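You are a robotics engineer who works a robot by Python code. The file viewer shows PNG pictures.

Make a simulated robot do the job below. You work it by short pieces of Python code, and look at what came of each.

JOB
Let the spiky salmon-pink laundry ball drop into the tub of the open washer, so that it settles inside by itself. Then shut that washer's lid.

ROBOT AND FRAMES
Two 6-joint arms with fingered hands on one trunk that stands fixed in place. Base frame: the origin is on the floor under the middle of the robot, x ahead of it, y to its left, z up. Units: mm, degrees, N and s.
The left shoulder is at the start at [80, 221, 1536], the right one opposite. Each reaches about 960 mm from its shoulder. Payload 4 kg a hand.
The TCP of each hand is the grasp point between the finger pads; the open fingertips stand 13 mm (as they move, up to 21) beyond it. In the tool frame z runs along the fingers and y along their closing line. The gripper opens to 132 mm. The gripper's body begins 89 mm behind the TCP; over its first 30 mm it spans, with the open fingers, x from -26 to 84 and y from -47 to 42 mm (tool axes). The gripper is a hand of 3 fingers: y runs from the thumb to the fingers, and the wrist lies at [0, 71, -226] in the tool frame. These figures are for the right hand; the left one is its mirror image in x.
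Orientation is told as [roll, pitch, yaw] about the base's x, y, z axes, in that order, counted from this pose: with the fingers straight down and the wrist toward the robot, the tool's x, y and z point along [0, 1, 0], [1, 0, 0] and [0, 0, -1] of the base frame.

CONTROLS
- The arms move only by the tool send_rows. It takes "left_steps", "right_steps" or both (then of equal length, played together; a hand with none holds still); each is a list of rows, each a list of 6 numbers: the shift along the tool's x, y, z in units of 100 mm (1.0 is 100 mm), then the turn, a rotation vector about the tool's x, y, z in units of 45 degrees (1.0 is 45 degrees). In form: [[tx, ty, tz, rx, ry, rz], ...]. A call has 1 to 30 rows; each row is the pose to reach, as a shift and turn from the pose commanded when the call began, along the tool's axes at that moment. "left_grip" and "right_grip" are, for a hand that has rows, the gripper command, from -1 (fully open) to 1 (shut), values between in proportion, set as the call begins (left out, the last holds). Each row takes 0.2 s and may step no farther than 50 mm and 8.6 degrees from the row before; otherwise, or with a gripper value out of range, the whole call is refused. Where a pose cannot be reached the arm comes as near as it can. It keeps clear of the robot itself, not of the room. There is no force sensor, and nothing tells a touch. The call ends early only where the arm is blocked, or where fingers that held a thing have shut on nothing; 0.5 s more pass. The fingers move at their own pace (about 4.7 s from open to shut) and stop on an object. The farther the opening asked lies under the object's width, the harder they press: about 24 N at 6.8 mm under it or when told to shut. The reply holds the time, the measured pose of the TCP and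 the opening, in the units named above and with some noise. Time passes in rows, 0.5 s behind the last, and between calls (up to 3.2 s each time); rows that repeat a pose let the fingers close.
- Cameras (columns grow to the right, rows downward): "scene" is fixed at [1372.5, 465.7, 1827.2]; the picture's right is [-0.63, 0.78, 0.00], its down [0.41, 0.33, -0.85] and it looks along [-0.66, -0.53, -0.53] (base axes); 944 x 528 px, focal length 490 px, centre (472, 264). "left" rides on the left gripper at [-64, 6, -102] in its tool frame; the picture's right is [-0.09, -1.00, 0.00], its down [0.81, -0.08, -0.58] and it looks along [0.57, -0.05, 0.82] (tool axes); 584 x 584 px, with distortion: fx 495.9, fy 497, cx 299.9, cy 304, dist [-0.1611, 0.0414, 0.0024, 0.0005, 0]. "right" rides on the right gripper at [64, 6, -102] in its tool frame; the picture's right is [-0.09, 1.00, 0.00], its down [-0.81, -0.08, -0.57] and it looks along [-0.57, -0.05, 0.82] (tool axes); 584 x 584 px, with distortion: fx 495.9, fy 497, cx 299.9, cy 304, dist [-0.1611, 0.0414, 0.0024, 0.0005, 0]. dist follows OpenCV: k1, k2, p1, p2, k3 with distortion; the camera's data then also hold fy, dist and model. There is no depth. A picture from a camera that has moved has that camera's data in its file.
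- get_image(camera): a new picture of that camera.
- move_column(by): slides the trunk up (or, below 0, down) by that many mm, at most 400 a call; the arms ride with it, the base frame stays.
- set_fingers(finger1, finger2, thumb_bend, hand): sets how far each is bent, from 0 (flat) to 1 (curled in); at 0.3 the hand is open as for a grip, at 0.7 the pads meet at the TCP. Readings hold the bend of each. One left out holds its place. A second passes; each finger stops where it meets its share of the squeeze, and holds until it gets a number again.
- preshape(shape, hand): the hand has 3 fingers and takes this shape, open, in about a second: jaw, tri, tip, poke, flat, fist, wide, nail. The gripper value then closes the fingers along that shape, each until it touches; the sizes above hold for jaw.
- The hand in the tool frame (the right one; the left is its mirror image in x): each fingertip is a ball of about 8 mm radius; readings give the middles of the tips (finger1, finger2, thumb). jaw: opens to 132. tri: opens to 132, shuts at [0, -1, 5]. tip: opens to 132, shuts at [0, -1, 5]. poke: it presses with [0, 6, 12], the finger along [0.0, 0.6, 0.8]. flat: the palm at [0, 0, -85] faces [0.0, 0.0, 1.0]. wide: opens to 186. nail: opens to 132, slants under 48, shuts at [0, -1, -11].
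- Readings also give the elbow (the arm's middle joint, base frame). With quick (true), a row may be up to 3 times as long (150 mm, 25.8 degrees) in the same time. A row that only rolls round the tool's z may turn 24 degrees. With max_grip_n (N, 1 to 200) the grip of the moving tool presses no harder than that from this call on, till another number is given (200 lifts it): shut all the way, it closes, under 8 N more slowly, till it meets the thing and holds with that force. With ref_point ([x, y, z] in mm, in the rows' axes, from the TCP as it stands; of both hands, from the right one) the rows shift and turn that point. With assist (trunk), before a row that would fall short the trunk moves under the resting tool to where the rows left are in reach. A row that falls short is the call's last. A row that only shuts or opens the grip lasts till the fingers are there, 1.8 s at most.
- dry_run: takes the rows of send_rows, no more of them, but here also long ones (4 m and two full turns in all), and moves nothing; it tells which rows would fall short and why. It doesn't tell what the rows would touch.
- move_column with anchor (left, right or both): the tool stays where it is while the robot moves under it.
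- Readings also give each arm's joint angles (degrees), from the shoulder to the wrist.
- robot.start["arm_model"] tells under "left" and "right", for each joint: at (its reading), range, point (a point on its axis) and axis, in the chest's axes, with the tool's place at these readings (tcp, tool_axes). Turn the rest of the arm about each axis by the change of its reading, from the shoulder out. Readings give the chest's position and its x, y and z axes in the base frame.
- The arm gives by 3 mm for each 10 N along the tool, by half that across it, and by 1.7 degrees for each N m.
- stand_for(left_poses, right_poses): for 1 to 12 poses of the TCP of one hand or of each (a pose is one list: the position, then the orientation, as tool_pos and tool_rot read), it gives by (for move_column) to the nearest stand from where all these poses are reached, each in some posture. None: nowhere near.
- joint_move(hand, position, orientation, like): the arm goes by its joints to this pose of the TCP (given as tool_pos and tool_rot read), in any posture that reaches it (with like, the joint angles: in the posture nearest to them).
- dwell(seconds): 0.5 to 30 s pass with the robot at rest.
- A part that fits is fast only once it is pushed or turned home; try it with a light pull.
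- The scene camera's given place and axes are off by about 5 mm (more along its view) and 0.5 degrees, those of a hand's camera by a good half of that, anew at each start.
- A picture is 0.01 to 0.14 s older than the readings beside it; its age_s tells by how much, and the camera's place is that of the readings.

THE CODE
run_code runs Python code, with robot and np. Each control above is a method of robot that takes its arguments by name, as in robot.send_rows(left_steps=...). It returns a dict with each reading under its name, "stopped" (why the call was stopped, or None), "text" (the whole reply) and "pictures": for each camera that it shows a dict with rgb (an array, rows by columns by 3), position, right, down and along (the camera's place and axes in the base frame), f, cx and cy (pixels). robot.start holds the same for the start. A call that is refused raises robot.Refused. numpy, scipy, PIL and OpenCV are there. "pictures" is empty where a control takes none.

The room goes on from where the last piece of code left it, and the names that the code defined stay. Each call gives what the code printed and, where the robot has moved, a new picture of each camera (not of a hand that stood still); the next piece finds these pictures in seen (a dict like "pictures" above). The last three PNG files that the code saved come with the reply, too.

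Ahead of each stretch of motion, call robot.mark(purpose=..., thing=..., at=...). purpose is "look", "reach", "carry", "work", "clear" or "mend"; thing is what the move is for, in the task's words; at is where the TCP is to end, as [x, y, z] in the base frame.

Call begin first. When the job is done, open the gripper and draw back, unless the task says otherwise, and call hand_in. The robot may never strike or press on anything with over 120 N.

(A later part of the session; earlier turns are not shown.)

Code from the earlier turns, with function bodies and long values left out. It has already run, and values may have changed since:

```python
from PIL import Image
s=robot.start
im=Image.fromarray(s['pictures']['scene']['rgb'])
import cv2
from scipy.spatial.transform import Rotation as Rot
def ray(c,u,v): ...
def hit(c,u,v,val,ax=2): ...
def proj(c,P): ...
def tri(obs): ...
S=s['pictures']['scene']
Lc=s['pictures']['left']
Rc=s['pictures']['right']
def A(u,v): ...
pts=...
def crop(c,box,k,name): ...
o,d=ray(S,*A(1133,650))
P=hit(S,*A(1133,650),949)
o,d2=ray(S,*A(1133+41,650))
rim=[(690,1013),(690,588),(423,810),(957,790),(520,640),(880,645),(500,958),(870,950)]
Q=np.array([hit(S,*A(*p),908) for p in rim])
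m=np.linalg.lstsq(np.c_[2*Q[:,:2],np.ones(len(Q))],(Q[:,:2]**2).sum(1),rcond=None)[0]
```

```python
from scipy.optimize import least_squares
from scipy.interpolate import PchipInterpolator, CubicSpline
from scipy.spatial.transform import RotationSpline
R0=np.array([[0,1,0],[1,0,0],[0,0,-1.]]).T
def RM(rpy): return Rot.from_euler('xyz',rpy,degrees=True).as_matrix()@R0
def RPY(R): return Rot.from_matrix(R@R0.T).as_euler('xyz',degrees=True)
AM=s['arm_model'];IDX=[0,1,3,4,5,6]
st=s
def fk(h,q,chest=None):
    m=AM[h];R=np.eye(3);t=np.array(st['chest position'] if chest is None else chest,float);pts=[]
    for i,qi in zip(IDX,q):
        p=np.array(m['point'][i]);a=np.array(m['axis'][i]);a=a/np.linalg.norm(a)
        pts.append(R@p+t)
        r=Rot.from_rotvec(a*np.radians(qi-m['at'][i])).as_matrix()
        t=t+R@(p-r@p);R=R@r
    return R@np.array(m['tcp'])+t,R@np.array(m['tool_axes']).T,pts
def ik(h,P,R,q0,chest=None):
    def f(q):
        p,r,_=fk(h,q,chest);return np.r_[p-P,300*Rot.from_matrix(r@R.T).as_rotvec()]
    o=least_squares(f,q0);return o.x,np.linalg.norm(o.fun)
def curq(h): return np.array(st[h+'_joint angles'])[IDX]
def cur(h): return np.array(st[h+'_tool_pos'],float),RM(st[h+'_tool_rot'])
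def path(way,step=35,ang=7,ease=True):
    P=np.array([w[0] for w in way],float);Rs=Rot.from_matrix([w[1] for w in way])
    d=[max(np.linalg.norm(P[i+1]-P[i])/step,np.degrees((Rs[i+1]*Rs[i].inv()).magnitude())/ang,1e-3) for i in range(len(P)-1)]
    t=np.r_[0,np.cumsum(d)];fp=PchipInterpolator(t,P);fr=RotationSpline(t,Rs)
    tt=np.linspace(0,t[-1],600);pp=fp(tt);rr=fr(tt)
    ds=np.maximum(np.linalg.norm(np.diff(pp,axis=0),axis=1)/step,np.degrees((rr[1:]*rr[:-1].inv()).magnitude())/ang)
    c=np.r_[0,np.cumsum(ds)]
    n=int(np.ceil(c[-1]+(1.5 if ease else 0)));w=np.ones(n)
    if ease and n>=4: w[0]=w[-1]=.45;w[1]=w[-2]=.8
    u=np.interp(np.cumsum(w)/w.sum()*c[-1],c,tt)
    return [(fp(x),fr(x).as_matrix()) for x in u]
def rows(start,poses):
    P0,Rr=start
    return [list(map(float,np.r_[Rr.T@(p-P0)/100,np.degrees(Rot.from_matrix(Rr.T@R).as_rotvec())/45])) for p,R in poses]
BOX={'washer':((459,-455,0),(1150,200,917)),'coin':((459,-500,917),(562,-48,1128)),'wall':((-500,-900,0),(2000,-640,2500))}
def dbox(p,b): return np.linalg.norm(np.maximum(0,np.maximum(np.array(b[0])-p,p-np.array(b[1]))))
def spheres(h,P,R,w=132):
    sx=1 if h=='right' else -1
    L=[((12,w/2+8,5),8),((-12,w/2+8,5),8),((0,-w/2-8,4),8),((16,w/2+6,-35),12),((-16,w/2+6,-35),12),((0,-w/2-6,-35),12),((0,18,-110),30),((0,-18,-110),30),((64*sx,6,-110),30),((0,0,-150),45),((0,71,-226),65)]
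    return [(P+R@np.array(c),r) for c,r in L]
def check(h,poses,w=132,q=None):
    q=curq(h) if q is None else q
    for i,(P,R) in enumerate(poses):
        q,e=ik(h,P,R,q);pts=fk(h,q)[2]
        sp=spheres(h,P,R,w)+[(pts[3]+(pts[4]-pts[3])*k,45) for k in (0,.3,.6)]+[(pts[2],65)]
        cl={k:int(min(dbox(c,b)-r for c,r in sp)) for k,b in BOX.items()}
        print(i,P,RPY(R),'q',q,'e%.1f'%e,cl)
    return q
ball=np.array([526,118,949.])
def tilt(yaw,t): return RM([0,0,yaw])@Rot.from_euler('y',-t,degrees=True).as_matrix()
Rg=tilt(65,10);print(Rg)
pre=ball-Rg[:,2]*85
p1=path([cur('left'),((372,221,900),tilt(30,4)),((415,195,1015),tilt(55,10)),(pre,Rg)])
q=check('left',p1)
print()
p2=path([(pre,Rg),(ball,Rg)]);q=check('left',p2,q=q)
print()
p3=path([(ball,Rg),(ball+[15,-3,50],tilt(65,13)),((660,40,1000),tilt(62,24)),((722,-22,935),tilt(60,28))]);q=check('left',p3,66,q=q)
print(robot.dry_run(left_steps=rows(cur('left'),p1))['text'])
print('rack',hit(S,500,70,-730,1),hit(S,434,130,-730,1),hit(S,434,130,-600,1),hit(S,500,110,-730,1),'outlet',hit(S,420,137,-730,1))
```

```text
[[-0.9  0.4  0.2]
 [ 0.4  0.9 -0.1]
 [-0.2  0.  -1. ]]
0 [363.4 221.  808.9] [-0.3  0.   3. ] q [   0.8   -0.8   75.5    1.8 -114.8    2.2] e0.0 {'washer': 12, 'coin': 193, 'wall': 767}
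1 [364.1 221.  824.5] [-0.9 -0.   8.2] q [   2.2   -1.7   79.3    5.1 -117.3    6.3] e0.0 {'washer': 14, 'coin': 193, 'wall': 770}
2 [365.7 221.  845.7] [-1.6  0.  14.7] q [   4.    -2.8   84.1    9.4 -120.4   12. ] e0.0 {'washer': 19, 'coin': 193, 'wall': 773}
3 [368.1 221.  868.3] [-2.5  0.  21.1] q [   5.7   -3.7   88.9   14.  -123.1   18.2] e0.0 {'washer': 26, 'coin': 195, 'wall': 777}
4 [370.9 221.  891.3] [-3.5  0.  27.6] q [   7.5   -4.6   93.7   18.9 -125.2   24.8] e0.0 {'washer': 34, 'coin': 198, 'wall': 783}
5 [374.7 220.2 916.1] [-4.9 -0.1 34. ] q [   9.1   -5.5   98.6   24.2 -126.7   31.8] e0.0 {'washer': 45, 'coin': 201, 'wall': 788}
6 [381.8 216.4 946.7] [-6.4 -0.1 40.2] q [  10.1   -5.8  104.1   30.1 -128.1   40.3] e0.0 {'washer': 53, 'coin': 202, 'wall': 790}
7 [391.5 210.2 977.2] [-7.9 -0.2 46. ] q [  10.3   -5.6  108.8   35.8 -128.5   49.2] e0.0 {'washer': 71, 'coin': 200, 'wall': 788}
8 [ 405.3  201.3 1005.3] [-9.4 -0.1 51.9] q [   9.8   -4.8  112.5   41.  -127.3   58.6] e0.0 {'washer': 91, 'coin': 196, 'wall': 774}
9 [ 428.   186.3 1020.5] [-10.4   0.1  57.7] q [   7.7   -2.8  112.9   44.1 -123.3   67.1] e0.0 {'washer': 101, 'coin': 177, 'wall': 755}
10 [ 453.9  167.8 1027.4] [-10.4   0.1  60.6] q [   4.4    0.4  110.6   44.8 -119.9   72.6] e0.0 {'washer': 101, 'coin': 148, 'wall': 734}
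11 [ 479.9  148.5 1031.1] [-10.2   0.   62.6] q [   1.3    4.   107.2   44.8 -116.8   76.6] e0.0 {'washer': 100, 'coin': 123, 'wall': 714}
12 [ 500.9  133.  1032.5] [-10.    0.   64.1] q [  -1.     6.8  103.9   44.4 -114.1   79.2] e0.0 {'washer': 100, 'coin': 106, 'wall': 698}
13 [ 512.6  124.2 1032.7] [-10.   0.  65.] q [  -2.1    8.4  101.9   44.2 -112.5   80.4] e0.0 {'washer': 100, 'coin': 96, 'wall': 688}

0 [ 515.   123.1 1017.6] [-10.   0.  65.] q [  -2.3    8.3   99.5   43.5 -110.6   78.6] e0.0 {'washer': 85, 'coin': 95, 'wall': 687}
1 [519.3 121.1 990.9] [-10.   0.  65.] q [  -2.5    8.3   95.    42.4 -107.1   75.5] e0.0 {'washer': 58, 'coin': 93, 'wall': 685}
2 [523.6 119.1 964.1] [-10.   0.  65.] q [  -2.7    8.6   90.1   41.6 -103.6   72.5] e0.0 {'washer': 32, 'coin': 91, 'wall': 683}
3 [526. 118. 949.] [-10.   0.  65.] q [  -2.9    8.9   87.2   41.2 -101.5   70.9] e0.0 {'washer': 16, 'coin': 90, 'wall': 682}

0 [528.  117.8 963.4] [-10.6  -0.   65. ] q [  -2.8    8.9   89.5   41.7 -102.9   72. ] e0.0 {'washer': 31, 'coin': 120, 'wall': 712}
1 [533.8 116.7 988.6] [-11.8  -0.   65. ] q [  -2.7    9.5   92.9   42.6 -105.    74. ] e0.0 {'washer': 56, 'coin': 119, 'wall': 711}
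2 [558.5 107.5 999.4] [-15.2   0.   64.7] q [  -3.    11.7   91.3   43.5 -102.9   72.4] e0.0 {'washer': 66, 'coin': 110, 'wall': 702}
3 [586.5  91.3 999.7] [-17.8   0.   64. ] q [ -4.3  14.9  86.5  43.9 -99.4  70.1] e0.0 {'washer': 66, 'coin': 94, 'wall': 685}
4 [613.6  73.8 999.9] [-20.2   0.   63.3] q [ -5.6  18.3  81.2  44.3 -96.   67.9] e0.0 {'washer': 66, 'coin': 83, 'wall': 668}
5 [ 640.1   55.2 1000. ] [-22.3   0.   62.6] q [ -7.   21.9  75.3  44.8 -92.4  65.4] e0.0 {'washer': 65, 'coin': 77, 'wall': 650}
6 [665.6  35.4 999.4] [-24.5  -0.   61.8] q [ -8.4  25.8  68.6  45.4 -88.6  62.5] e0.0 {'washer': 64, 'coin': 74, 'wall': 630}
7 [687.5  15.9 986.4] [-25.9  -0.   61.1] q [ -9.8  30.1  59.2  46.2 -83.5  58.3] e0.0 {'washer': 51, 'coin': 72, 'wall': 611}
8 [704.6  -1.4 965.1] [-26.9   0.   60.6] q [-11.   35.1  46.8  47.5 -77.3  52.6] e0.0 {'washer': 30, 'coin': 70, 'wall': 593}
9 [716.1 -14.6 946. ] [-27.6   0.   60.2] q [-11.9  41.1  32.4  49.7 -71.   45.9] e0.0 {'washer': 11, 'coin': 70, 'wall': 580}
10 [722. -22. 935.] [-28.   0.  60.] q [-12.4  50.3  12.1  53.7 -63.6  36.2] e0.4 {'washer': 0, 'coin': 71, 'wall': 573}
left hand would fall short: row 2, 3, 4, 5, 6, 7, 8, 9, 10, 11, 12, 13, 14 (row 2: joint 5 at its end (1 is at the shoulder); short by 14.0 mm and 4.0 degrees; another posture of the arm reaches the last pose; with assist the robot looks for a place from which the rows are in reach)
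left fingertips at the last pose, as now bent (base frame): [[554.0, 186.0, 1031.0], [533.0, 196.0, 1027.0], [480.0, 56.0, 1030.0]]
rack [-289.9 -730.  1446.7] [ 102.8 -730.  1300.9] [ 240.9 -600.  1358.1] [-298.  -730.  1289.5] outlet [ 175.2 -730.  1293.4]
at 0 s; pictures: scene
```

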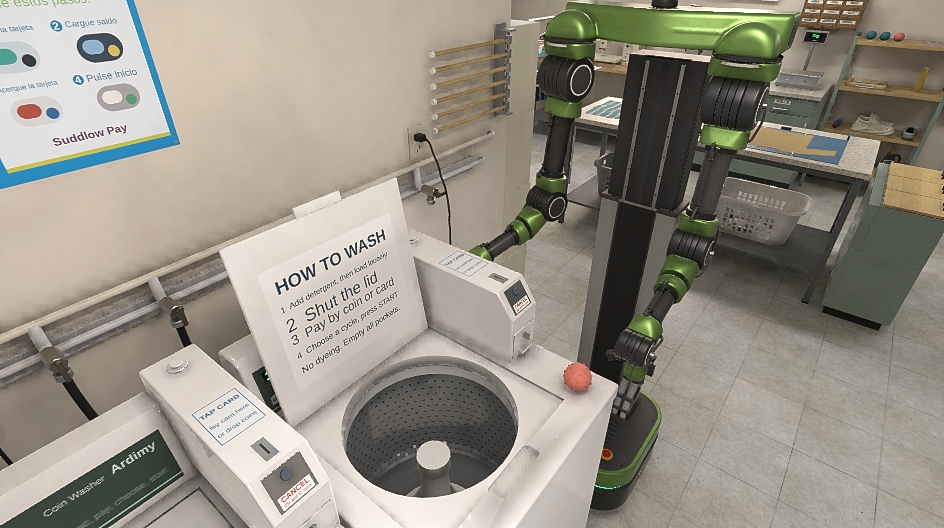

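```python
def PY(yaw,p): return Rot.from_euler('y',-p,degrees=True).as_matrix()@RM([0,0,yaw])
Rg=tilt(72,20)
pre=ball-Rg[:,2]*85
p1=path([cur('left'),((368,221,900),PY(22,17)),((415,185,1010),PY(52,23)),(pre,Rg)])
q=check('left',p1)
print()
p2=path([(pre,Rg),(ball,Rg)]);q=check('left',p2,q=q)
print()
p3=path([(ball,Rg),(ball+[15,-3,45],tilt(71,21)),((650,40,995),tilt(66,28)),((715,-25,945),tilt(64,32))]);q=check('left',p3,66,q=q)
print(robot.dry_run(left_steps=rows(cur('left'),p1))['text'])
print([int(min(np.linalg.norm(c-ball)-r-35 for c,r in spheres('left',*p))) for p in p1+p2])
```

```text
0 [363.4 221.  811.4] [-0.3 -1.7  2.4] q [   0.7   -2.1   77.8    1.4 -114.     1.7] e0.0 {'washer': 13, 'coin': 194, 'wall': 767}
1 [363.8 221.  830.1] [-1.1 -5.1  6.4] q [   1.8   -5.3   85.     3.9 -114.5    4.7] e0.0 {'washer': 16, 'coin': 196, 'wall': 769}
2 [364.8 221.  853.5] [-2.5 -9.1 11.6] q [   3.    -8.9   93.     6.9 -114.4    8.6] e0.0 {'washer': 21, 'coin': 198, 'wall': 770}
3 [366.2 221.  877. ] [ -4.3 -12.8  17. ] q [   4.2  -12.1  100.1    9.9 -113.8   12.8] e0.0 {'washer': 28, 'coin': 200, 'wall': 772}
4 [368.  221.  900.4] [ -6.6 -15.8  23. ] q [   5.4  -14.7  106.2   13.1 -113.    17.3] e0.0 {'washer': 34, 'coin': 202, 'wall': 773}
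5 [372.3 218.6 926.1] [ -9.3 -17.6  29.5] q [   6.1  -16.3  111.6   16.7 -112.8   23. ] e0.0 {'washer': 46, 'coin': 200, 'wall': 774}
6 [380.4 212.3 953.7] [-12.1 -18.3  36.3] q [   6.   -16.8  116.3   20.9 -113.    30.3] e0.0 {'washer': 65, 'coin': 194, 'wall': 771}
7 [391.4 203.4 979.8] [-14.8 -17.7  43.2] q [   5.4  -16.3  119.8   25.2 -113.1   38.6] e0.0 {'washer': 86, 'coin': 186, 'wall': 767}
8 [ 404.5  193.  1000.5] [-17.2 -16.   49.8] q [   4.5  -14.8  121.7   29.5 -112.6   47.2] e0.0 {'washer': 101, 'coin': 177, 'wall': 762}
9 [ 419.2  181.9 1012.3] [-18.9 -13.   55.8] q [   3.8  -12.8  121.5   33.6 -111.1   55. ] e0.0 {'washer': 100, 'coin': 170, 'wall': 752}
10 [ 439.2  167.7 1020.2] [-19.8  -9.2  61.2] q [   2.8   -9.7  119.5   37.7 -109.    62.8] e0.0 {'washer': 94, 'coin': 152, 'wall': 734}
11 [ 464.6  150.1 1026.1] [-20.1  -4.9  66.2] q [   1.5   -5.8  116.1   41.4 -106.1   70.2] e0.0 {'washer': 93, 'coin': 124, 'wall': 714}
12 [ 486.2  135.3 1028.5] [-20.1  -1.7  70. ] q [   0.3   -2.7  112.8   43.8 -103.1   75.2] e0.0 {'washer': 97, 'coin': 105, 'wall': 697}
13 [ 498.4  127.  1028.9] [-20.   0.  72.] q [  -0.4   -1.   110.8   44.8 -101.1   77.6] e0.0 {'washer': 95, 'coin': 96, 'wall': 688}

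0 [ 503.3  125.4 1014.5] [-20.   0.  72.] q [ -0.7  -0.8 108.   44.5 -99.1  76. ] e0.0 {'washer': 80, 'coin': 94, 'wall': 686}
1 [512.2 122.5 988.9] [-20.   0.  72.] q [ -1.1  -0.  102.9  44.  -95.7  73.2] e0.0 {'washer': 55, 'coin': 91, 'wall': 683}
2 [521.  119.6 963.4] [-20.   0.  72.] q [ -1.5   1.   97.4  43.7 -92.3  70.5] e0.0 {'washer': 29, 'coin': 88, 'wall': 680}
3 [526. 118. 949.] [-20.   0.  72.] q [ -1.7   1.8  94.2  43.7 -90.3  68.9] e0.0 {'washer': 15, 'coin': 87, 'wall': 679}

0 [528.6 117.8 964. ] [-20.2   0.   71.8] q [ -1.6   2.1  96.2  43.8 -92.1  70.2] e0.0 {'washer': 30, 'coin': 118, 'wall': 710}
1 [536.4 116.1 989.9] [-20.7  -0.   71.3] q [ -1.7   3.5  98.9  44.1 -94.9  72.4] e0.0 {'washer': 55, 'coin': 116, 'wall': 708}
2 [565.5 102.7 994.5] [-22.6   0.   69.7] q [ -2.9   7.4  94.5  44.7 -93.4  70.6] e0.0 {'washer': 60, 'coin': 103, 'wall': 695}
3 [593.6  83.7 994.8] [-24.3   0.   68.4] q [ -4.7  11.2  89.1  45.  -90.7  68.7] e0.0 {'washer': 60, 'coin': 86, 'wall': 676}
4 [620.8  63.5 994.9] [-26.1   0.   67.2] q [ -6.4  15.2  83.2  45.4 -87.8  66.7] e0.0 {'washer': 60, 'coin': 74, 'wall': 656}
5 [647.3  42.3 995. ] [-27.8   0.   66.1] q [ -8.1  19.3  76.9  46.  -84.6  64.3] e0.0 {'washer': 59, 'coin': 69, 'wall': 636}
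6 [672.1  20.4 988.4] [-29.4  -0.   65.2] q [ -9.8  23.5  68.9  46.8 -80.4  61. ] e0.0 {'washer': 53, 'coin': 61, 'wall': 614}
7 [692.9  -0.1 971.3] [-30.6   0.   64.6] q [-11.3  28.1  58.5  48.1 -74.9  56.4] e0.0 {'washer': 35, 'coin': 56, 'wall': 593}
8 [707.4 -16.  954.7] [-31.5   0.   64.3] q [-12.5  32.4  48.1  49.9 -69.8  51.4] e0.0 {'washer': 19, 'coin': 54, 'wall': 578}
9 [715. -25. 945.] [-32.   0.  64.] q [-13.1  35.6  40.7  51.4 -66.5  47.7] e0.0 {'washer': 9, 'coin': 54, 'wall': 569}
every row is in reach
left fingertips at the last pose, as now bent (base frame): [[533.0, 193.0, 1030.0], [511.0, 200.0, 1022.0], [475.0, 55.0, 1027.0]]
[71, 94, 100, 99, 104, 108, 108, 110, 111, 108, 90, 74, 67, 66, 55, 40, 31, 31]
at 0 s; pictures: scene
```

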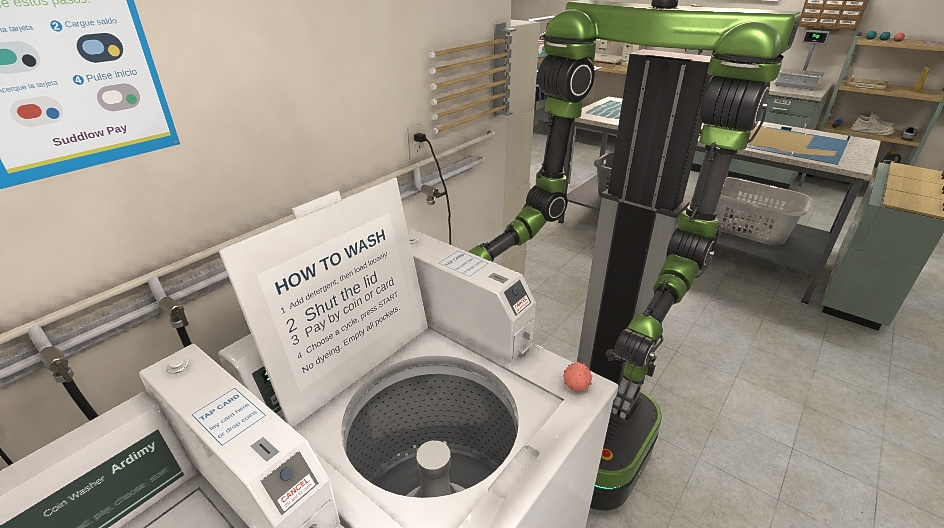

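```python
cmd={h:cur(h) for h in ('left','right')}
def go(h,poses,grip=None,**kw):
    global st
    assert len(poses)<=30
    a={h+'_steps':rows(cmd[h],poses)}
    if grip is not None: a[h+'_grip']=float(grip)
    st=robot.send_rows(**a,**kw)
    cmd[h]=poses[-1] if not st['stopped'] else cur(h)
    print('stopped',st['stopped'],'t',st['time_s'],'want',poses[-1][0],RPY(poses[-1][1]))
    for k in ('tool_pos','tool_rot','gripper_width','bend','fingertips','joint angles'): print('  ',k,st[h+'_'+k])
    print('   chest',st['chest position'])
    return st
robot.mark(purpose='reach',thing='spiky salmon-pink laundry ball',at=[526,118,949])
go('left',p1);print(st['text'])
```

```text
stopped None t 3.8 want [ 498.4  127.  1028.9] [-20.   0.  72.]
   tool_pos [497.0, 127.8, 1029.7]
   tool_rot [-20.1, 0.2, 71.9]
   gripper_width 131.7
   bend [0.3, 0.3, 0.3]
   fingertips [[-12.0, 73.6, 5.1], [12.1, 73.8, 5.2], [0.1, -74.8, 4.2]]
   joint angles [-0.2, -1.3, 0.0, 111.3, 45.1, -101.3, 77.6]
   chest [3.1, -0.4, 1535.9]
time_s: 3.8
left_tool_pos: [497.0, 127.8, 1029.7]
left_tool_rot: [-20.1, 0.2, 71.9]
left_gripper_width: 131.7
left_shape: jaw
left_bend: [0.3, 0.3, 0.3]
left_fingertips: [[-12.0, 73.6, 5.1], [12.1, 73.8, 5.2], [0.1, -74.8, 4.2]]
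left_joint angles: [-0.2, -1.3, 0.0, 111.3, 45.1, -101.3, 77.6]
left_elbow: [109.2, 220.4, 1161.7]
right_tool_pos: [345.1, -319.2, 801.2]
right_tool_rot: [0.0, 0.1, 0.0]
right_gripper_width: 131.6
right_shape: jaw
right_bend: [0.3, 0.3, 0.3]
right_fingertips: [[11.5, 73.5, 5.5], [-11.5, 74.6, 4.3], [0.1, -75.3, 3.6]]
right_joint angles: [16.1, -0.9, 0.0, 74.6, -11.1, -112.2, -16.7]
right_elbow: [110.9, -229.9, 1160.3]
left joints allow a turn about the tool's z of: [20.0, -90.0]
trunk travel left (down, up): [-789.0, 51.0]
chest position: [3.1, -0.4, 1535.9]
chest axes: [[1.0, 0.0, -0.0017], [0.0, 1.0, 0.0002], [0.0017, -0.0002, 1.0]]
at 4 s; pictures: scene, left
```

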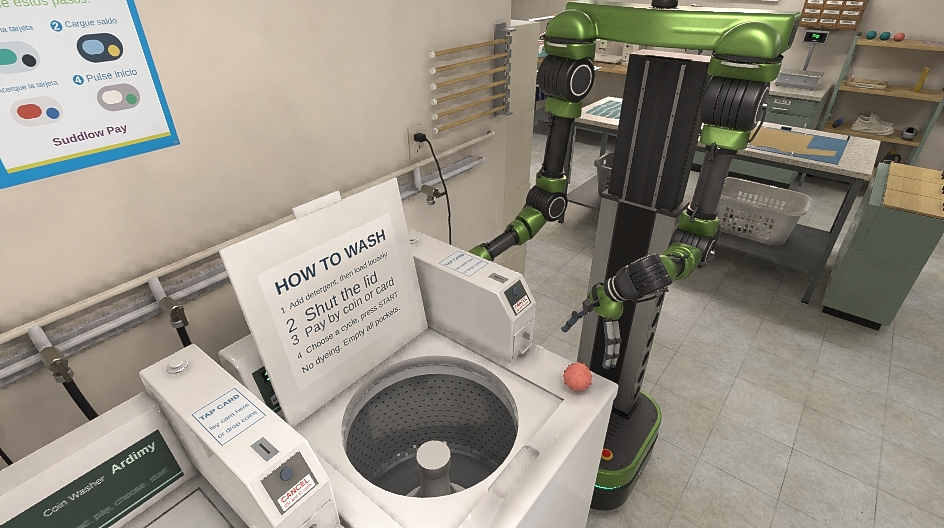

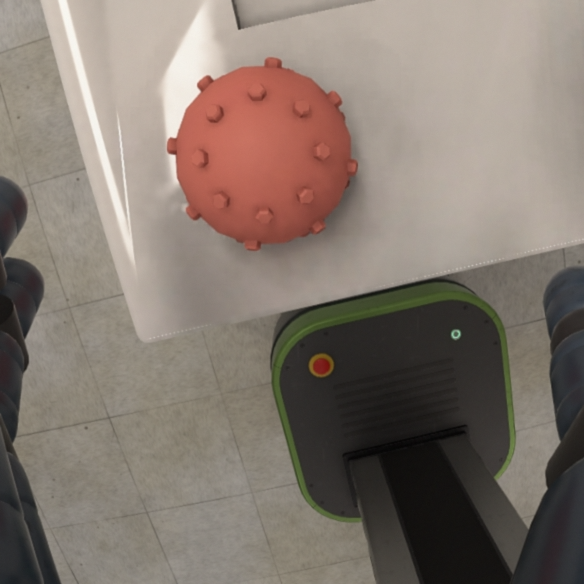

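```python
L1=seen['left']
def ballfit(c,box):
    a=c['rgb'].astype(float);m=((a[...,0]>1.4*a[...,1])&(a[...,0]>70)).astype(np.uint8)
    mm=np.zeros_like(m);mm[box[1]:box[3],box[0]:box[2]]=m[box[1]:box[3],box[0]:box[2]]
    cn=max(cv2.findContours(mm,0,1)[0],key=len)[:,0]
    D=np.array([ray(c,*p)[1] for p in cn])
    o=least_squares(lambda n:D@n-1,np.linalg.lstsq(D,np.ones(len(D)),rcond=None)[0],loss='soft_l1',f_scale=2e-4).x
    n=o/np.linalg.norm(o);return proj(c,c['position']+n*100),np.arccos(1/np.linalg.norm(o))
pl,al=ballfit(L1,(150,40,380,270));ps,as_=ballfit(S,(555,355,600,400))
B,e=tri([(L1,*pl),(S,*ps)]);print(pl,ps,B,e,np.sin(al)*np.linalg.norm(B-L1['position']),np.sin(as_)*np.linalg.norm(B-S['position']))
print(hit(L1,*pl,B[2]))
print('recess',tri([(L1,238,29),(S,490+518/7-.5,330+487/7-.5)]))
print('corner',tri([(L1,140,343),(S,490+895/7-.5,330+385/7-.5)]))
print([hit(L1,*p,915) for p in [(238,29),(375,0),(300,312),(583,241),(145,342)]])
```

```text
[263.9 156.9] [577.3 376.1] [532.4 126.1 958.6] [array([10.9, -8.1]), array([2.1, 0.4])] 32.40893142602724 33.05222495597282
[530.4 130.7 958.6]
recess (array([589. , 124.4, 924.6]), [array([10.8, -7.4]), array([2.3, 0.7])])
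corner (array([467.7, 204. , 931.9]), [array([ 5.1, -7.9]), array([ 1.7, -0.6])])
[array([589.8, 129.8, 915. ]), array([589.2,  67.4, 915. ]), array([456.6, 132.6, 915. ]), array([459. , -15.5, 915. ]), array([459.9, 211.4, 915. ])]
at 4 s; pictures: none, as the robot has not moved
```

```python
def G(w): return 1-2*w/132
ball=np.array([531,129.5,951.])
go('left',path([cmd['left'],(ball,Rg)],step=25),grip=G(100))
go('left',[(ball,Rg)],grip=1,max_grip_n=15)
```

```text
stopped None t 5.2 want [531.  129.5 951. ] [-20.   0.  72.]
   tool_pos [530.6, 131.4, 952.7]
   tool_rot [-20.1, 0.2, 71.9]
   gripper_width 99.1
   bend [0.4, 0.4, 0.4]
   fingertips [[-12.7, 58.2, 5.6], [11.7, 58.4, 5.6], [-0.3, -58.0, 4.3]]
   joint angles [0.3, 2.3, 0.0, 94.3, 44.1, -92.1, 67.7]
   chest [3.4, -0.3, 1535.9]
stopped None t 7.3 want [531.  129.5 951. ] [-20.   0.  72.]
   tool_pos [530.3, 131.6, 952.6]
   tool_rot [-20.1, 0.2, 71.9]
   gripper_width 59.6
   bend [0.52, 0.51, 0.52]
   fingertips [[-12.2, 38.5, 5.0], [11.6, 39.6, 5.2], [-0.2, -38.0, 3.4]]
   joint angles [0.3, 2.2, 0.0, 94.4, 44.1, -92.0, 67.7]
   chest [3.3, -0.3, 1535.9]
at 7 s; pictures: scene, left
```

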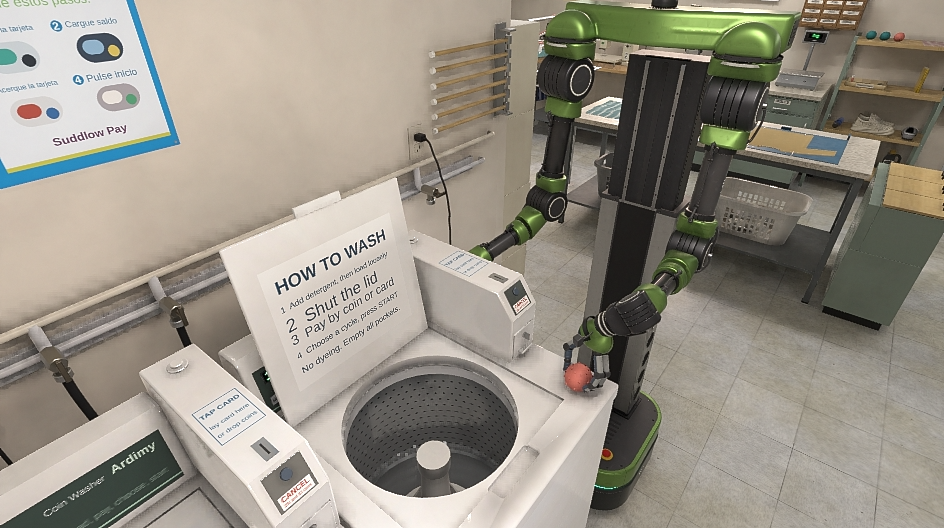

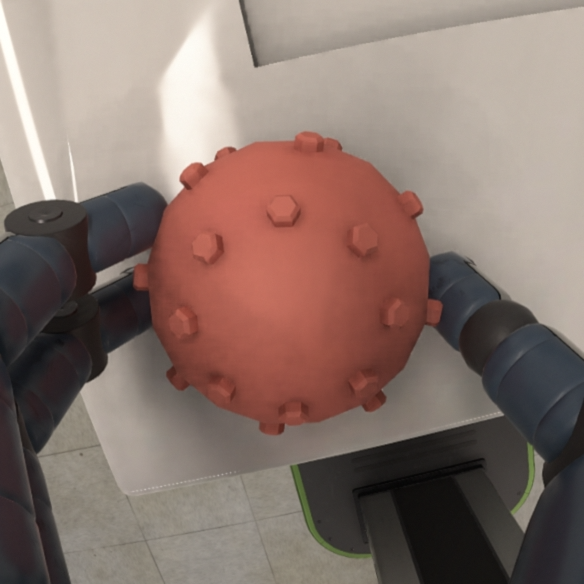

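```python
L2=seen['left'];S2=seen['scene']
print('recess',tri([(L1,238,29),(L2,255,66)]),'corner',tri([(L1,145,342),(L2,129,495)]))
crop(S2,(540,280,680,410),8,'a.png')
drop=np.array([718,-18,950.])
p3=path([cmd['left'],(ball+[15,-3,45],tilt(71,21)),((650,48,997),tilt(66,28)),(drop,tilt(64,32))])
robot.mark(purpose='carry',thing='spiky salmon-pink laundry ball',at=list(drop))
go('left',p3)
```

```text
recess (array([587.6, 129.2, 923.2]), [array([ 0.9, -0.4]), array([-1.4,  0.6])]) corner (array([460.3, 210.1, 917.2]), [array([1. , 0.2]), array([-1.4, -0.1])])
stopped None t 9.9 want [718. -18. 950.] [-32.   0.  64.]
   tool_pos [718.7, -17.7, 952.0]
   tool_rot [-32.1, 0.0, 63.9]
   gripper_width 59.7
   bend [0.52, 0.51, 0.52]
   fingertips [[-12.2, 38.5, 5.0], [11.6, 39.6, 5.2], [-0.2, -38.0, 3.4]]
   joint angles [-12.2, 34.4, 0.0, 44.5, 50.7, -68.9, 49.1]
   chest [4.3, 0.0, 1535.4]
at 10 s; pictures: scene, left, a.png
```

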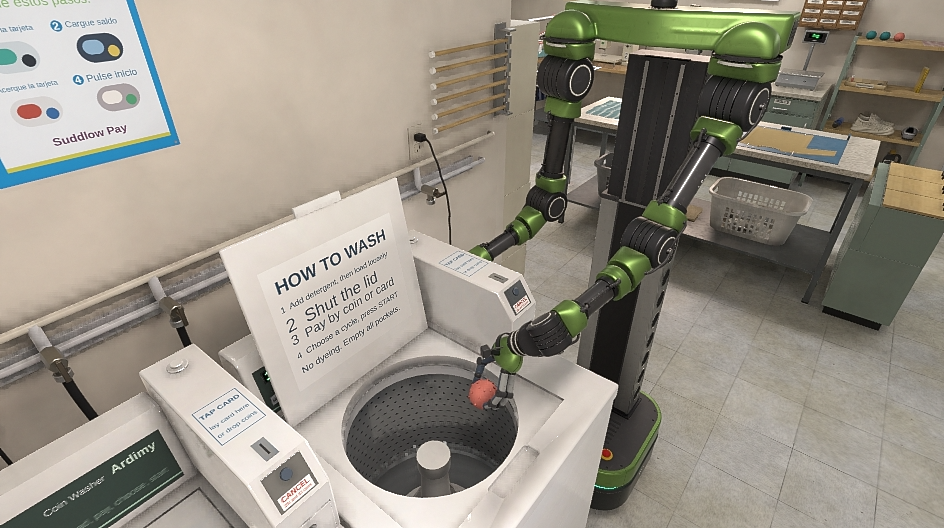

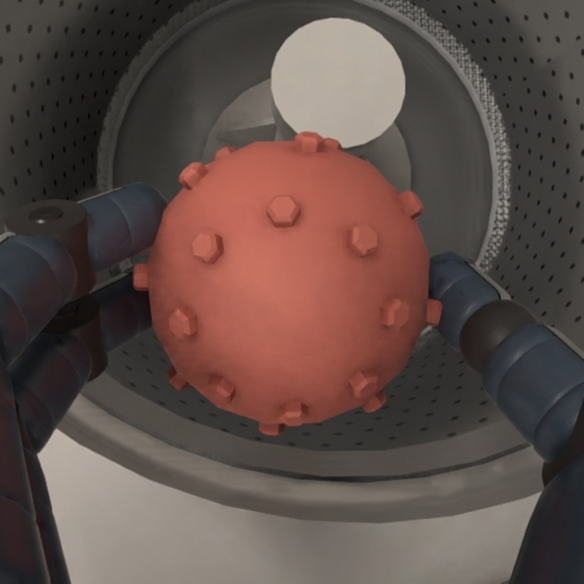

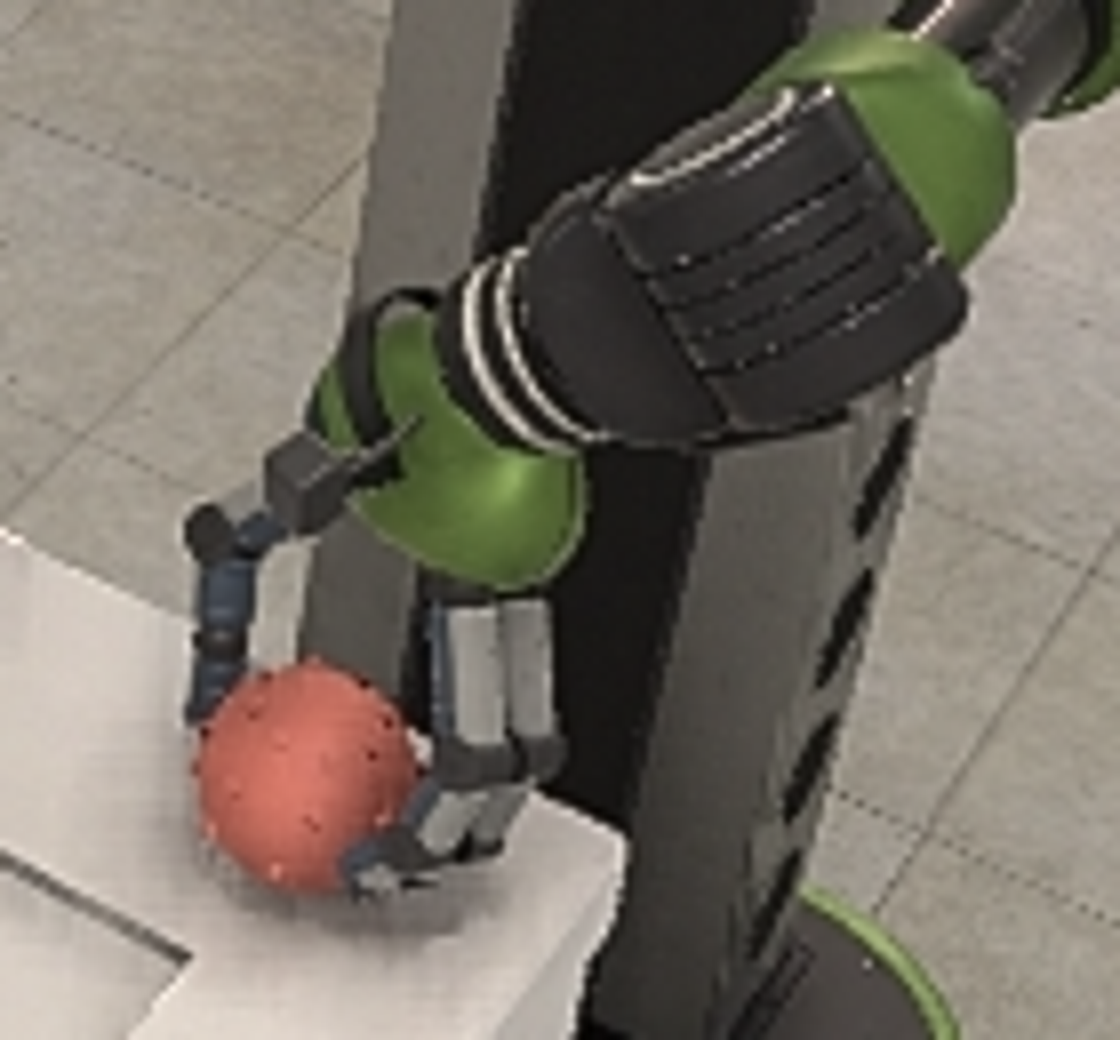

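```python
L3=seen['left']
ag,e=tri([(L3,338,82),(S,433.3,455)]);print(ag,e)
rp=[hit(L3,*p,912) for p in [(370,522),(200,500),(520,497)]];print(rp)
P=cur('left')[0];da=np.linalg.norm((P-ag)[:2]);dr=min(np.linalg.norm((P-r)[:2]) for r in rp);print(da,dr)
if da>95 and dr>50:
    robot.mark(purpose='clear',thing='spiky salmon-pink laundry ball',at=list(drop))
    go('left',[cmd['left']],grip=G(105))
```

```text
[821.  -97.5 770.2] [array([ 4.9, -4.3]), array([1.4, 0.8])]
[array([629.8, -11.5, 912. ]), array([660.1,  39.6, 912. ]), array([615. , -65.3, 912. ])]
129.7869530057226 81.94095372001824
stopped None t 11.3 want [718. -18. 950.] [-32.   0.  64.]
   tool_pos [718.5, -18.0, 951.8]
   tool_rot [-32.1, 0.1, 63.9]
   gripper_width 103.0
   bend [0.39, 0.38, 0.39]
   fingertips [[-12.6, 60.1, 4.4], [12.1, 60.3, 5.0], [0.1, -60.7, 4.4]]
   joint angles [-12.3, 34.5, 0.0, 44.4, 50.7, -68.8, 49.1]
   chest [4.3, -0.1, 1535.4]
at 11 s; pictures: scene, left
```

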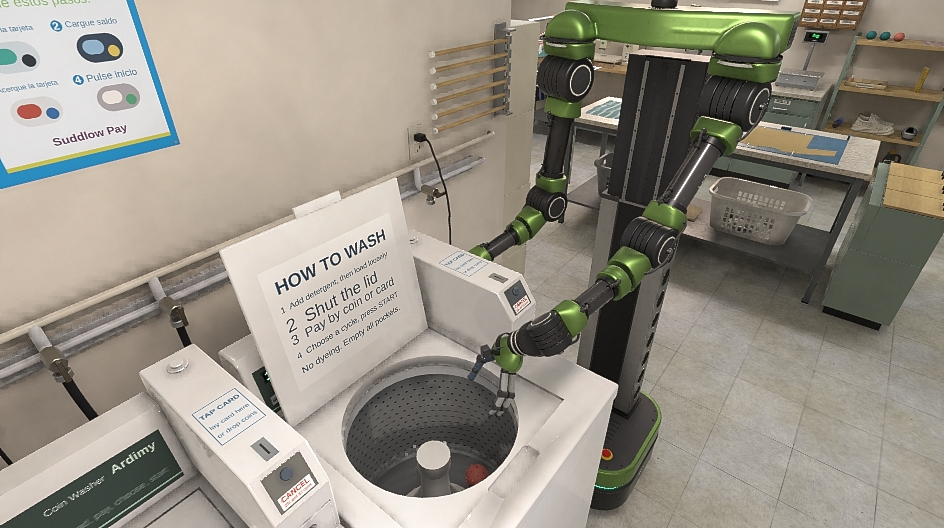

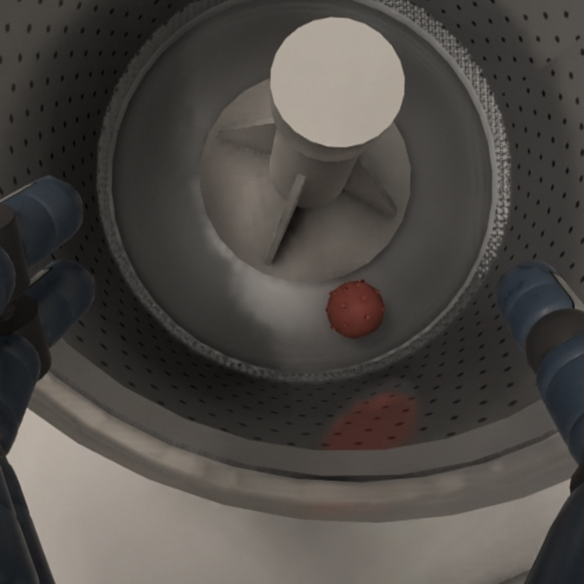

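```python
L4=seen['left'];S4=seen['scene']
L5=robot.get_image(camera='left')['pictures']['left']
print('ball',ballfit(L4,(300,260,410,350)),ballfit(L5,(300,260,410,350)))
known=[((530,131,953),ps),((587.8,129.3,921),(490+518/7-.5,330+487/7-.5)),((460.3,210,917),(490+895/7-.5,330+385/7-.5)),((718.5,-17.7,952.5),(483,392.5))]
def adj(x):
    r=Rot.from_rotvec(np.radians(x[3:6])).as_matrix()
    c=dict(S);c['position']=S['position']+x[:3]
    for k in ('right','down','along'): c[k]=r@S[k]
    return c
def C7(u,v): return np.array([200+u/7-.5,165+v/7-.5])
def model(x):
    x0,x1,hy,hz,th,L=x[6:12];er=np.array([0,np.cos(np.radians(th)),np.sin(np.radians(th))])
    return [np.array([x0,hy,hz]),np.array([x0,hy,hz])+L*er,np.array([x1,hy,hz])+L*er,np.array([x[12],hy,hz])]
def f(x):
    c=adj(x);r=[x[:3]/5,x[3:6]/.4]
    for P,p in known: r.append((proj(c,P)-p)/.8)
    for P,p in zip(model(x),[A(686,502),C7(1375,95),C7(140,612),(210+585/7-.5,320+750/7-.5)]): r.append((proj(c,P)-p)/.8)
    r.append([(x[6]-590.5)/2,(x[9]-914)/5,(x[8]+x[11]-126)/10,((x[6]+x[7])/2-822)/3])
    r.append(tri([(L3,338,82),(c,433.3,455)])[0][:0])
    return np.concatenate(r)
o=least_squares(f,[0,0,0,0,0,0,590,1050,-325,914,100,450,1040]);print(o.x,o.fun);SC=adj(o.x);print(model(o.x))
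print(np.sqrt(np.diag(np.linalg.inv(o.jac.T@o.jac))))
# finger shape in tool frame
TC=dict(L2);TC.update(position=np.array([-64,6,-102.]),right=np.array([-.093,-.996,0]),down=np.array([.815,-.076,-.575]),along=np.array([.572,-.054,.818]))
print('thumb distal joint',hit(TC,498,335,0,0),'tip',hit(TC,447,285,0,0),'finger joint',hit(TC,45,213,-21,0))
Pg=np.array([530.3,131.6,952.6]);ST=dict(SC);ST['position']=Rg.T@(SC['position']-Pg)
for k in ('right','down','along'): ST[k]=Rg.T@SC[k]
print([hit(ST,540+u/8-.5,280+v/8-.5,0,0) for u,v in [(210,535),(218,638),(215,700),(330,455)]])
print('pipes',[hit(SC,*p,-700,1) for p in [(490,133),(430,192),(447,230)]])
```

```text
Traceback (most recent call last):
  File "code11", line 4, in <module>
    print('ball',ballfit(L4,(300,260,410,350)),ballfit(L5,(300,260,410,350)))
                                               ~~~~~~~^^^^^^^^^^^^^^^^^^^^^^
  File "code7", line 6, in ballfit
    cn=max(cv2.findContours(mm,0,1)[0],key=len)[:,0]
       ~~~^^^^^^^^^^^^^^^^^^^^^^^^^^^^^^^^^^^^^
ValueError: max() iterable argument is empty
at 14 s; pictures: none, as the robot has not moved
```

```python
L6=robot.get_image(camera='left')['pictures']['left']
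Image.fromarray(np.hstack([L5['rgb'],L6['rgb']])).save('a.png')
known=[((530,131,953),ps),((587.8,129.3,921),(490+518/7-.5,330+487/7-.5)),((460.3,210,917),(490+895/7-.5,330+385/7-.5)),((718.5,-17.7,952.5),(483,392.5))]
def adj(x):
    r=Rot.from_rotvec(np.radians(x[3:6])).as_matrix()
    c=dict(S);c['position']=S['position']+x[:3]
    for k in ('right','down','along'): c[k]=r@S[k]
    return c
def C7(u,v): return np.array([200+u/7-.5,165+v/7-.5])
def model(x):
    x0,x1,hy,hz,th,L=x[6:12];er=np.array([0,np.cos(np.radians(th)),np.sin(np.radians(th))])
    return [np.array([x0,hy,hz]),np.array([x0,hy,hz])+L*er,np.array([x1,hy,hz])+L*er,np.array([x[12],hy,hz])]
def f(x):
    c=adj(x);r=[x[:3]/5,x[3:6]/.4]
    for P,p in known: r.append((proj(c,P)-p)/.8)
    for P,p in zip(model(x),[A(686,502),C7(1375,95),C7(140,612),(210+585/7-.5,320+750/7-.5)]): r.append((proj(c,P)-p)/.8)
    r.append([(x[6]-590.5)/2,(x[9]-914)/5,(x[8]+x[11]-126)/10,((x[6]+x[7])/2-822)/3])
    return np.concatenate(r)
o=least_squares(f,[0,0,0,0,0,0,590,1050,-325,914,100,450,1040]);print(o.x,o.fun);SC=adj(o.x);print(model(o.x))
print(np.sqrt(np.diag(np.linalg.inv(o.jac.T@o.jac))))
TC=dict(L2);TC.update(position=np.array([-64,6,-102.]),right=np.array([-.093,-.996,0]),down=np.array([.815,-.076,-.575]),along=np.array([.572,-.054,.818]))
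print('thumb distal joint',hit(TC,498,335,0,0),'tip',hit(TC,447,285,0,0),'finger joint',hit(TC,45,213,-21,0))
Pg=np.array([530.3,131.6,952.6]);ST=dict(SC);ST['position']=Rg.T@(SC['position']-Pg)
for k in ('right','down','along'): ST[k]=Rg.T@SC[k]
print([hit(ST,540+u/8-.5,280+v/8-.5,0,0) for u,v in [(210,535),(218,638),(215,700),(330,455)]])
print('pipes',[hit(SC,*p,-700,1) for p in [(490,133),(430,192),(447,230)]])
```

```text
[   0.7    2.7    1.3    0.3   -0.1   -0.3  590.8 1049.4 -313.3  915.4
  100.8  444.3 1042.4] [ 0.1  0.5  0.3  0.8 -0.2 -0.6  0.3 -0.3  0.4 -0.4  0.1  0.4 -0.4  0.2
 -0.1  0.1  0.2  0.4 -0.2 -0.2 -0.1 -0.1  0.1  0.3  0.5 -0.6]
[array([ 590.8, -313.3,  915.4]), array([ 590.8, -396.2, 1351.9]), array([1049.4, -396.2, 1351.9]), array([1042.4, -313.3,  915.4])]
[4.1 4.3 4.2 0.2 0.2 0.2 1.7 2.4 3.6 3.7 0.7 3.4 2.7]
thumb distal joint [  0.  -45.  -16.6] tip [  0.  -37.8   3. ] finger joint [-21.   52.3 -16. ]
[array([  0. , -65. , -43.4]), array([  0. , -47.5, -16.6]), array([  0. , -39.6,   1.3]), array([  0. , -36.6, -91.9])]
pipes [array([-213. , -700. , 1211.1]), array([ 153.9, -700. , 1078.5]), array([  65. , -700. ,  881.1])]
at 14 s; pictures: a.png
```

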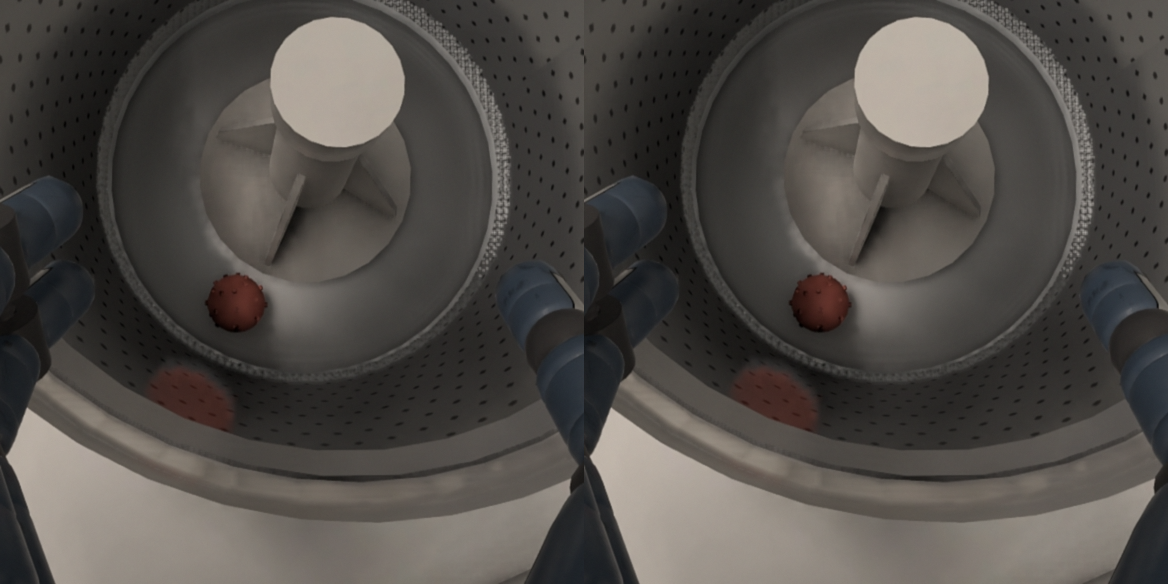

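```python
H=np.array([0,-317.,916.]);X0=591.;TH0=100.8
def lidax(th):
    a=np.radians(th);return np.array([0,np.cos(a),np.sin(a)]),np.array([0,-np.sin(a),np.cos(a)])
def lidpose(th,tl,x,r=412,n=0):
    er,en=lidax(th);t=np.radians(tl);ex=np.array([1.,0,0])
    z=np.cos(t)*ex-np.sin(t)*en;y=np.sin(t)*ex+np.cos(t)*en
    return H+ex*x+er*r+en*n,np.c_[er,y,z]
preL=lidpose(TH0,20,X0-55)
Rs=cmd['right'][1]
def sl(Ra,Rb,k): return Ra@Rot.from_rotvec(k*Rot.from_matrix(Ra.T@Rb).as_rotvec()).as_matrix()
print(np.degrees(Rot.from_matrix(Rs.T@preL[1]).magnitude()))
pr=path([cmd['right'],((335,-340,1000),sl(Rs,preL[1],.36)),((385,-368,1210),sl(Rs,preL[1],.72)),preL],step=42,ang=7.8)
q=check('right',pr,110)
print()
arc=[lidpose(th,20+18*min(1,(TH0-th)/85),X0+20) for th in np.linspace(TH0,5,14)]
check('right',arc,20,q=q)
print()
park=(np.array([430,370,1010.]),tilt(78,24))
pl_=path([cmd['left'],((655,45,1005),tilt(66,30)),park],step=28)
check('left',pl_);print(len(pr),len(pl_))
```

```text
117.09011179464078
0 [ 343.1 -320.5  816.3] [ 2.5 -1.3 -1.7] q [  18.9   -2.6   79.2   -9.7 -114.2  -19. ] e0.0 {'washer': 43, 'coin': -14, 'wall': 242}
1 [ 339.9 -323.1  843.5] [ 6.9 -3.5 -5. ] q [  23.3   -4.8   86.3   -6.5 -118.1  -22.2] e0.0 {'washer': 47, 'coin': 0, 'wall': 219}
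2 [ 337.3 -326.5  877.8] [12.7 -6.  -9.3] q [  29.    -6.4   93.5   -2.1 -123.   -25.5] e0.0 {'washer': 49, 'coin': 17, 'wall': 191}
3 [ 335.8 -330.1  912.5] [ 18.7  -8.  -13.8] q [  34.5   -7.2   99.3    2.9 -128.2  -27.6] e0.0 {'washer': 51, 'coin': 36, 'wall': 164}
4 [ 335.2 -334.   947.4] [ 24.9  -9.5 -18.5] q [  39.9   -7.2  103.8    8.8 -133.5  -28.4] e0.0 {'washer': 65, 'coin': 52, 'wall': 139}
5 [ 335.  -338.   982.5] [ 31.2 -10.5 -23.4] q [  45.    -6.8  107.5   15.8 -138.9  -27.2] e0.0 {'washer': 87, 'coin': 54, 'wall': 116}
6 [ 335.5 -342.1 1018.1] [ 37.5 -11.  -28.4] q [  49.8   -6.   110.4   24.7 -144.   -23.6] e0.0 {'washer': 115, 'coin': 55, 'wall': 94}
7 [ 339.3 -346.6 1055.8] [ 43.9 -10.9 -33.5] q [  53.8   -4.7  112.7   36.7 -148.4  -16. ] e0.0 {'washer': 147, 'coin': 54, 'wall': 76}
8 [ 346.3 -351.3 1094.3] [ 50.2 -10.2 -38.4] q [  57.    -3.   114.5   52.1 -151.    -4. ] e0.0 {'washer': 179, 'coin': 49, 'wall': 60}
9 [ 355.9 -356.2 1132.3] [ 56.4  -9.1 -43.2] q [  59.4   -1.3  115.7   68.9 -150.9   10. ] e0.0 {'washer': 212, 'coin': 47, 'wall': 47}
10 [ 367.7 -361.3 1168.9] [ 62.5  -7.4 -47.9] q [  61.1    0.2  116.5   83.7 -148.1   22.6] e0.0 {'washer': 244, 'coin': 52, 'wall': 37}
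11 [ 381.2 -366.6 1202. ] [ 68.4  -5.3 -52.3] q [  62.1    1.4  117.    94.4 -143.2   31.3] e0.0 {'washer': 272, 'coin': 69, 'wall': 30}
12 [ 398.6 -372.  1231.2] [ 74.1  -2.7 -56.5] q [  62.2    2.3  116.8  101.2 -136.9   36.4] e0.0 {'washer': 297, 'coin': 88, 'wall': 26}
13 [ 425.7 -377.6 1258.2] [ 79.6   0.2 -60.4] q [  60.5    3.4  116.   104.7 -129.    38.7] e0.0 {'washer': 320, 'coin': 109, 'wall': 25}
14 [ 457.4 -382.9 1281.1] [ 84.4   3.2 -63.7] q [  57.8    4.7  114.5  106.3 -120.8   39.2] e0.0 {'washer': 336, 'coin': 125, 'wall': 27}
15 [ 491.5 -388.  1300.4] [ 88.7   6.2 -66.5] q [  54.4    6.1  112.5  106.9 -112.6   38.5] e0.0 {'washer': 332, 'coin': 138, 'wall': 31}
16 [ 519.8 -392.  1313.8] [ 91.9   8.7 -68.6] q [  51.5    7.4  110.5  107.3 -106.1   37.3] e0.0 {'washer': 324, 'coin': 147, 'wall': 36}
17 [ 536.  -394.2 1320.7] [ 93.7  10.1 -69.7] q [  49.8    8.2  109.2  107.5 -102.5   36.4] e0.0 {'washer': 318, 'coin': 137, 'wall': 39}

0 [ 611.  -394.2 1320.7] [ 93.7  10.1 -69.7] q [ 42.7  15.6  99.1 103.7 -97.   32.1] e0.0 {'washer': 293, 'coin': 108, 'wall': 39}
1 [ 611.  -341.7 1327.3] [ 91.3   3.2 -68.4] q [ 38.   13.2 106.9  97.4 -96.7  32.5] e0.0 {'washer': 297, 'coin': 127, 'wall': 84}
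2 [ 611.  -288.7 1327. ] [ 88.5  -3.6 -66.8] q [ 32.4  11.1 113.3  90.2 -96.5  32.5] e0.0 {'washer': 300, 'coin': 137, 'wall': 132}
3 [ 611.  -236.2 1320. ] [ 85.2 -10.3 -64.9] q [ 25.8   9.4 118.3  81.9 -96.3  32.4] e0.0 {'washer': 302, 'coin': 141, 'wall': 182}
4 [ 611.  -185.1 1306.3] [ 81.5 -16.7 -62.5] q [ 18.4   7.9 121.7  72.7 -95.9  32. ] e0.0 {'washer': 303, 'coin': 142, 'wall': 234}
5 [ 611.  -136.1 1286.2] [ 77.2 -22.9 -59.6] q [ 10.4   6.8 123.3  62.9 -95.3  31.5] e0.0 {'washer': 303, 'coin': 141, 'wall': 287}
6 [ 611.   -90.1 1259.9] [ 72.1 -28.7 -56. ] q [  2.1   6.2 123.1  52.7 -94.4  31.1] e0.0 {'washer': 301, 'coin': 121, 'wall': 340}
7 [ 611.   -47.9 1228. ] [ 66.1 -34.1 -51.6] q [ -6.    6.1 120.9  42.7 -93.1  30.8] e0.0 {'washer': 291, 'coin': 91, 'wall': 362}
8 [ 611.   -10.1 1190.9] [ 59.  -38.9 -46.3] q [-13.4   6.6 116.9  33.3 -91.5  30.9] e0.0 {'washer': 252, 'coin': 63, 'wall': 373}
9 [ 611.    22.6 1149.2] [ 50.8 -43.1 -40. ] q [-20.    7.7 111.2  24.7 -89.7  31.4] e0.0 {'washer': 210, 'coin': 44, 'wall': 384}
10 [ 611.    49.7 1103.7] [ 41.3 -46.4 -32.5] q [-25.5   9.4 103.7  17.  -87.6  32.2] e0.0 {'washer': 163, 'coin': 33, 'wall': 396}
11 [ 611.    70.8 1055.1] [ 30.7 -48.6 -24. ] q [-30.   11.7  94.6  10.1 -85.2  33.3] e0.0 {'washer': 114, 'coin': 44, 'wall': 411}
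12 [ 611.    85.4 1004.3] [ 19.6 -50.3 -15.3] q [-33.9  14.5  83.7   3.4 -81.5  35.2] e0.0 {'washer': 62, 'coin': 43, 'wall': 427}
13 [611.   93.4 951.9] [  8.1 -51.7  -6.4] q [-37.   18.1  70.6  -3.3 -76.2  38. ] e0.0 {'washer': 10, 'coin': 46, 'wall': 446}

0 [711.  -11.5 957.6] [-31.8   0.   64.2] q [-12.   32.3  48.8  49.9 -70.4  51.3] e0.0 {'washer': 22, 'coin': 60, 'wall': 552}
1 [698.8  -0.2 971.6] [-31.4   0.   64.6] q [-11.2  28.5  57.6  48.5 -74.3  55.3] e0.0 {'washer': 36, 'coin': 59, 'wall': 564}
2 [683.4  14.8 988.3] [-30.9   0.   65.1] q [-10.1  24.7  66.7  47.5 -78.6  59.2] e0.0 {'washer': 52, 'coin': 62, 'wall': 578}
3 [ 666.9   31.8 1001.3] [-30.4   0.   65.6] q [ -8.6  21.3  74.2  46.9 -82.4  62.1] e0.0 {'washer': 65, 'coin': 50, 'wall': 595}
4 [ 649.1   51.8 1005.3] [-29.8   0.   66.2] q [ -6.9  18.   79.9  46.8 -85.2  63.4] e0.0 {'washer': 69, 'coin': 46, 'wall': 615}
5 [ 631.5   72.5 1006.1] [-29.3   0.   66.9] q [ -4.8  14.9  84.5  46.8 -87.6  64. ] e0.0 {'washer': 70, 'coin': 54, 'wall': 635}
6 [ 614.3   93.4 1006.8] [-28.8   0.   67.7] q [ -2.6  12.1  88.7  46.9 -89.9  64.3] e0.0 {'washer': 71, 'coin': 68, 'wall': 656}
7 [ 597.3  114.7 1007.5] [-28.3   0.   68.5] q [ -0.1   9.4  92.5  47.  -92.2  64.3] e0.0 {'washer': 72, 'coin': 85, 'wall': 677}
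8 [ 580.7  136.2 1008. ] [-27.9   0.1  69.3] q [  2.5   7.   95.8  47.3 -94.4  64. ] e0.0 {'washer': 73, 'coin': 106, 'wall': 698}
9 [ 564.5  157.9 1008.4] [-27.5   0.1  70.2] q [  5.5   4.7  98.8  47.5 -96.6  63.5] e0.0 {'washer': 78, 'coin': 127, 'wall': 719}
10 [ 548.5  179.9 1008.8] [-27.1   0.1  71.1] q [  8.6   2.7 101.4  47.8 -98.9  62.6] e0.0 {'washer': 80, 'coin': 149, 'wall': 741}
11 [ 532.9  202.2 1009.1] [-26.7   0.1  72. ] q [  12.     0.9  103.5   48.  -101.3   61.5] e0.0 {'washer': 80, 'coin': 171, 'wall': 763}
12 [ 517.7  224.7 1009.4] [-26.3   0.1  72.9] q [  15.6   -0.6  105.4   48.2 -103.7   60.2] e0.0 {'washer': 80, 'coin': 193, 'wall': 785}
13 [ 502.8  247.4 1009.6] [-25.9   0.1  73.7] q [  19.5   -1.7  106.8   48.4 -106.3   58.6] e0.0 {'washer': 81, 'coin': 215, 'wall': 804}
14 [ 488.2  270.3 1009.7] [-25.5   0.1  74.6] q [  23.5   -2.6  107.9   48.5 -108.9   56.8] e0.0 {'washer': 81, 'coin': 238, 'wall': 804}
15 [ 474.   293.4 1009.9] [-25.2   0.1  75.5] q [  27.6   -3.1  108.6   48.4 -111.6   54.9] e0.0 {'washer': 83, 'coin': 261, 'wall': 803}
16 [ 460.1  316.8 1009.9] [-24.8   0.1  76.3] q [  31.7   -3.3  108.9   48.3 -114.3   52.8] e0.0 {'washer': 92, 'coin': 284, 'wall': 804}
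17 [ 446.5  340.3 1010. ] [-24.5   0.   77.1] q [  35.9   -3.1  108.8   47.9 -117.    50.6] e0.0 {'washer': 107, 'coin': 309, 'wall': 806}
18 [ 435.9  359.3 1010. ] [-24.2   0.   77.7] q [  39.2   -2.8  108.5   47.6 -119.2   48.8] e0.0 {'washer': 121, 'coin': 328, 'wall': 808}
19 [ 430.  370. 1010.] [-24.   0.  78.] q [  41.    -2.4  108.2   47.3 -120.3   47.8] e0.0 {'washer': 130, 'coin': 339, 'wall': 810}
18 20
at 14 s; pictures: none, as the robot has not moved
```

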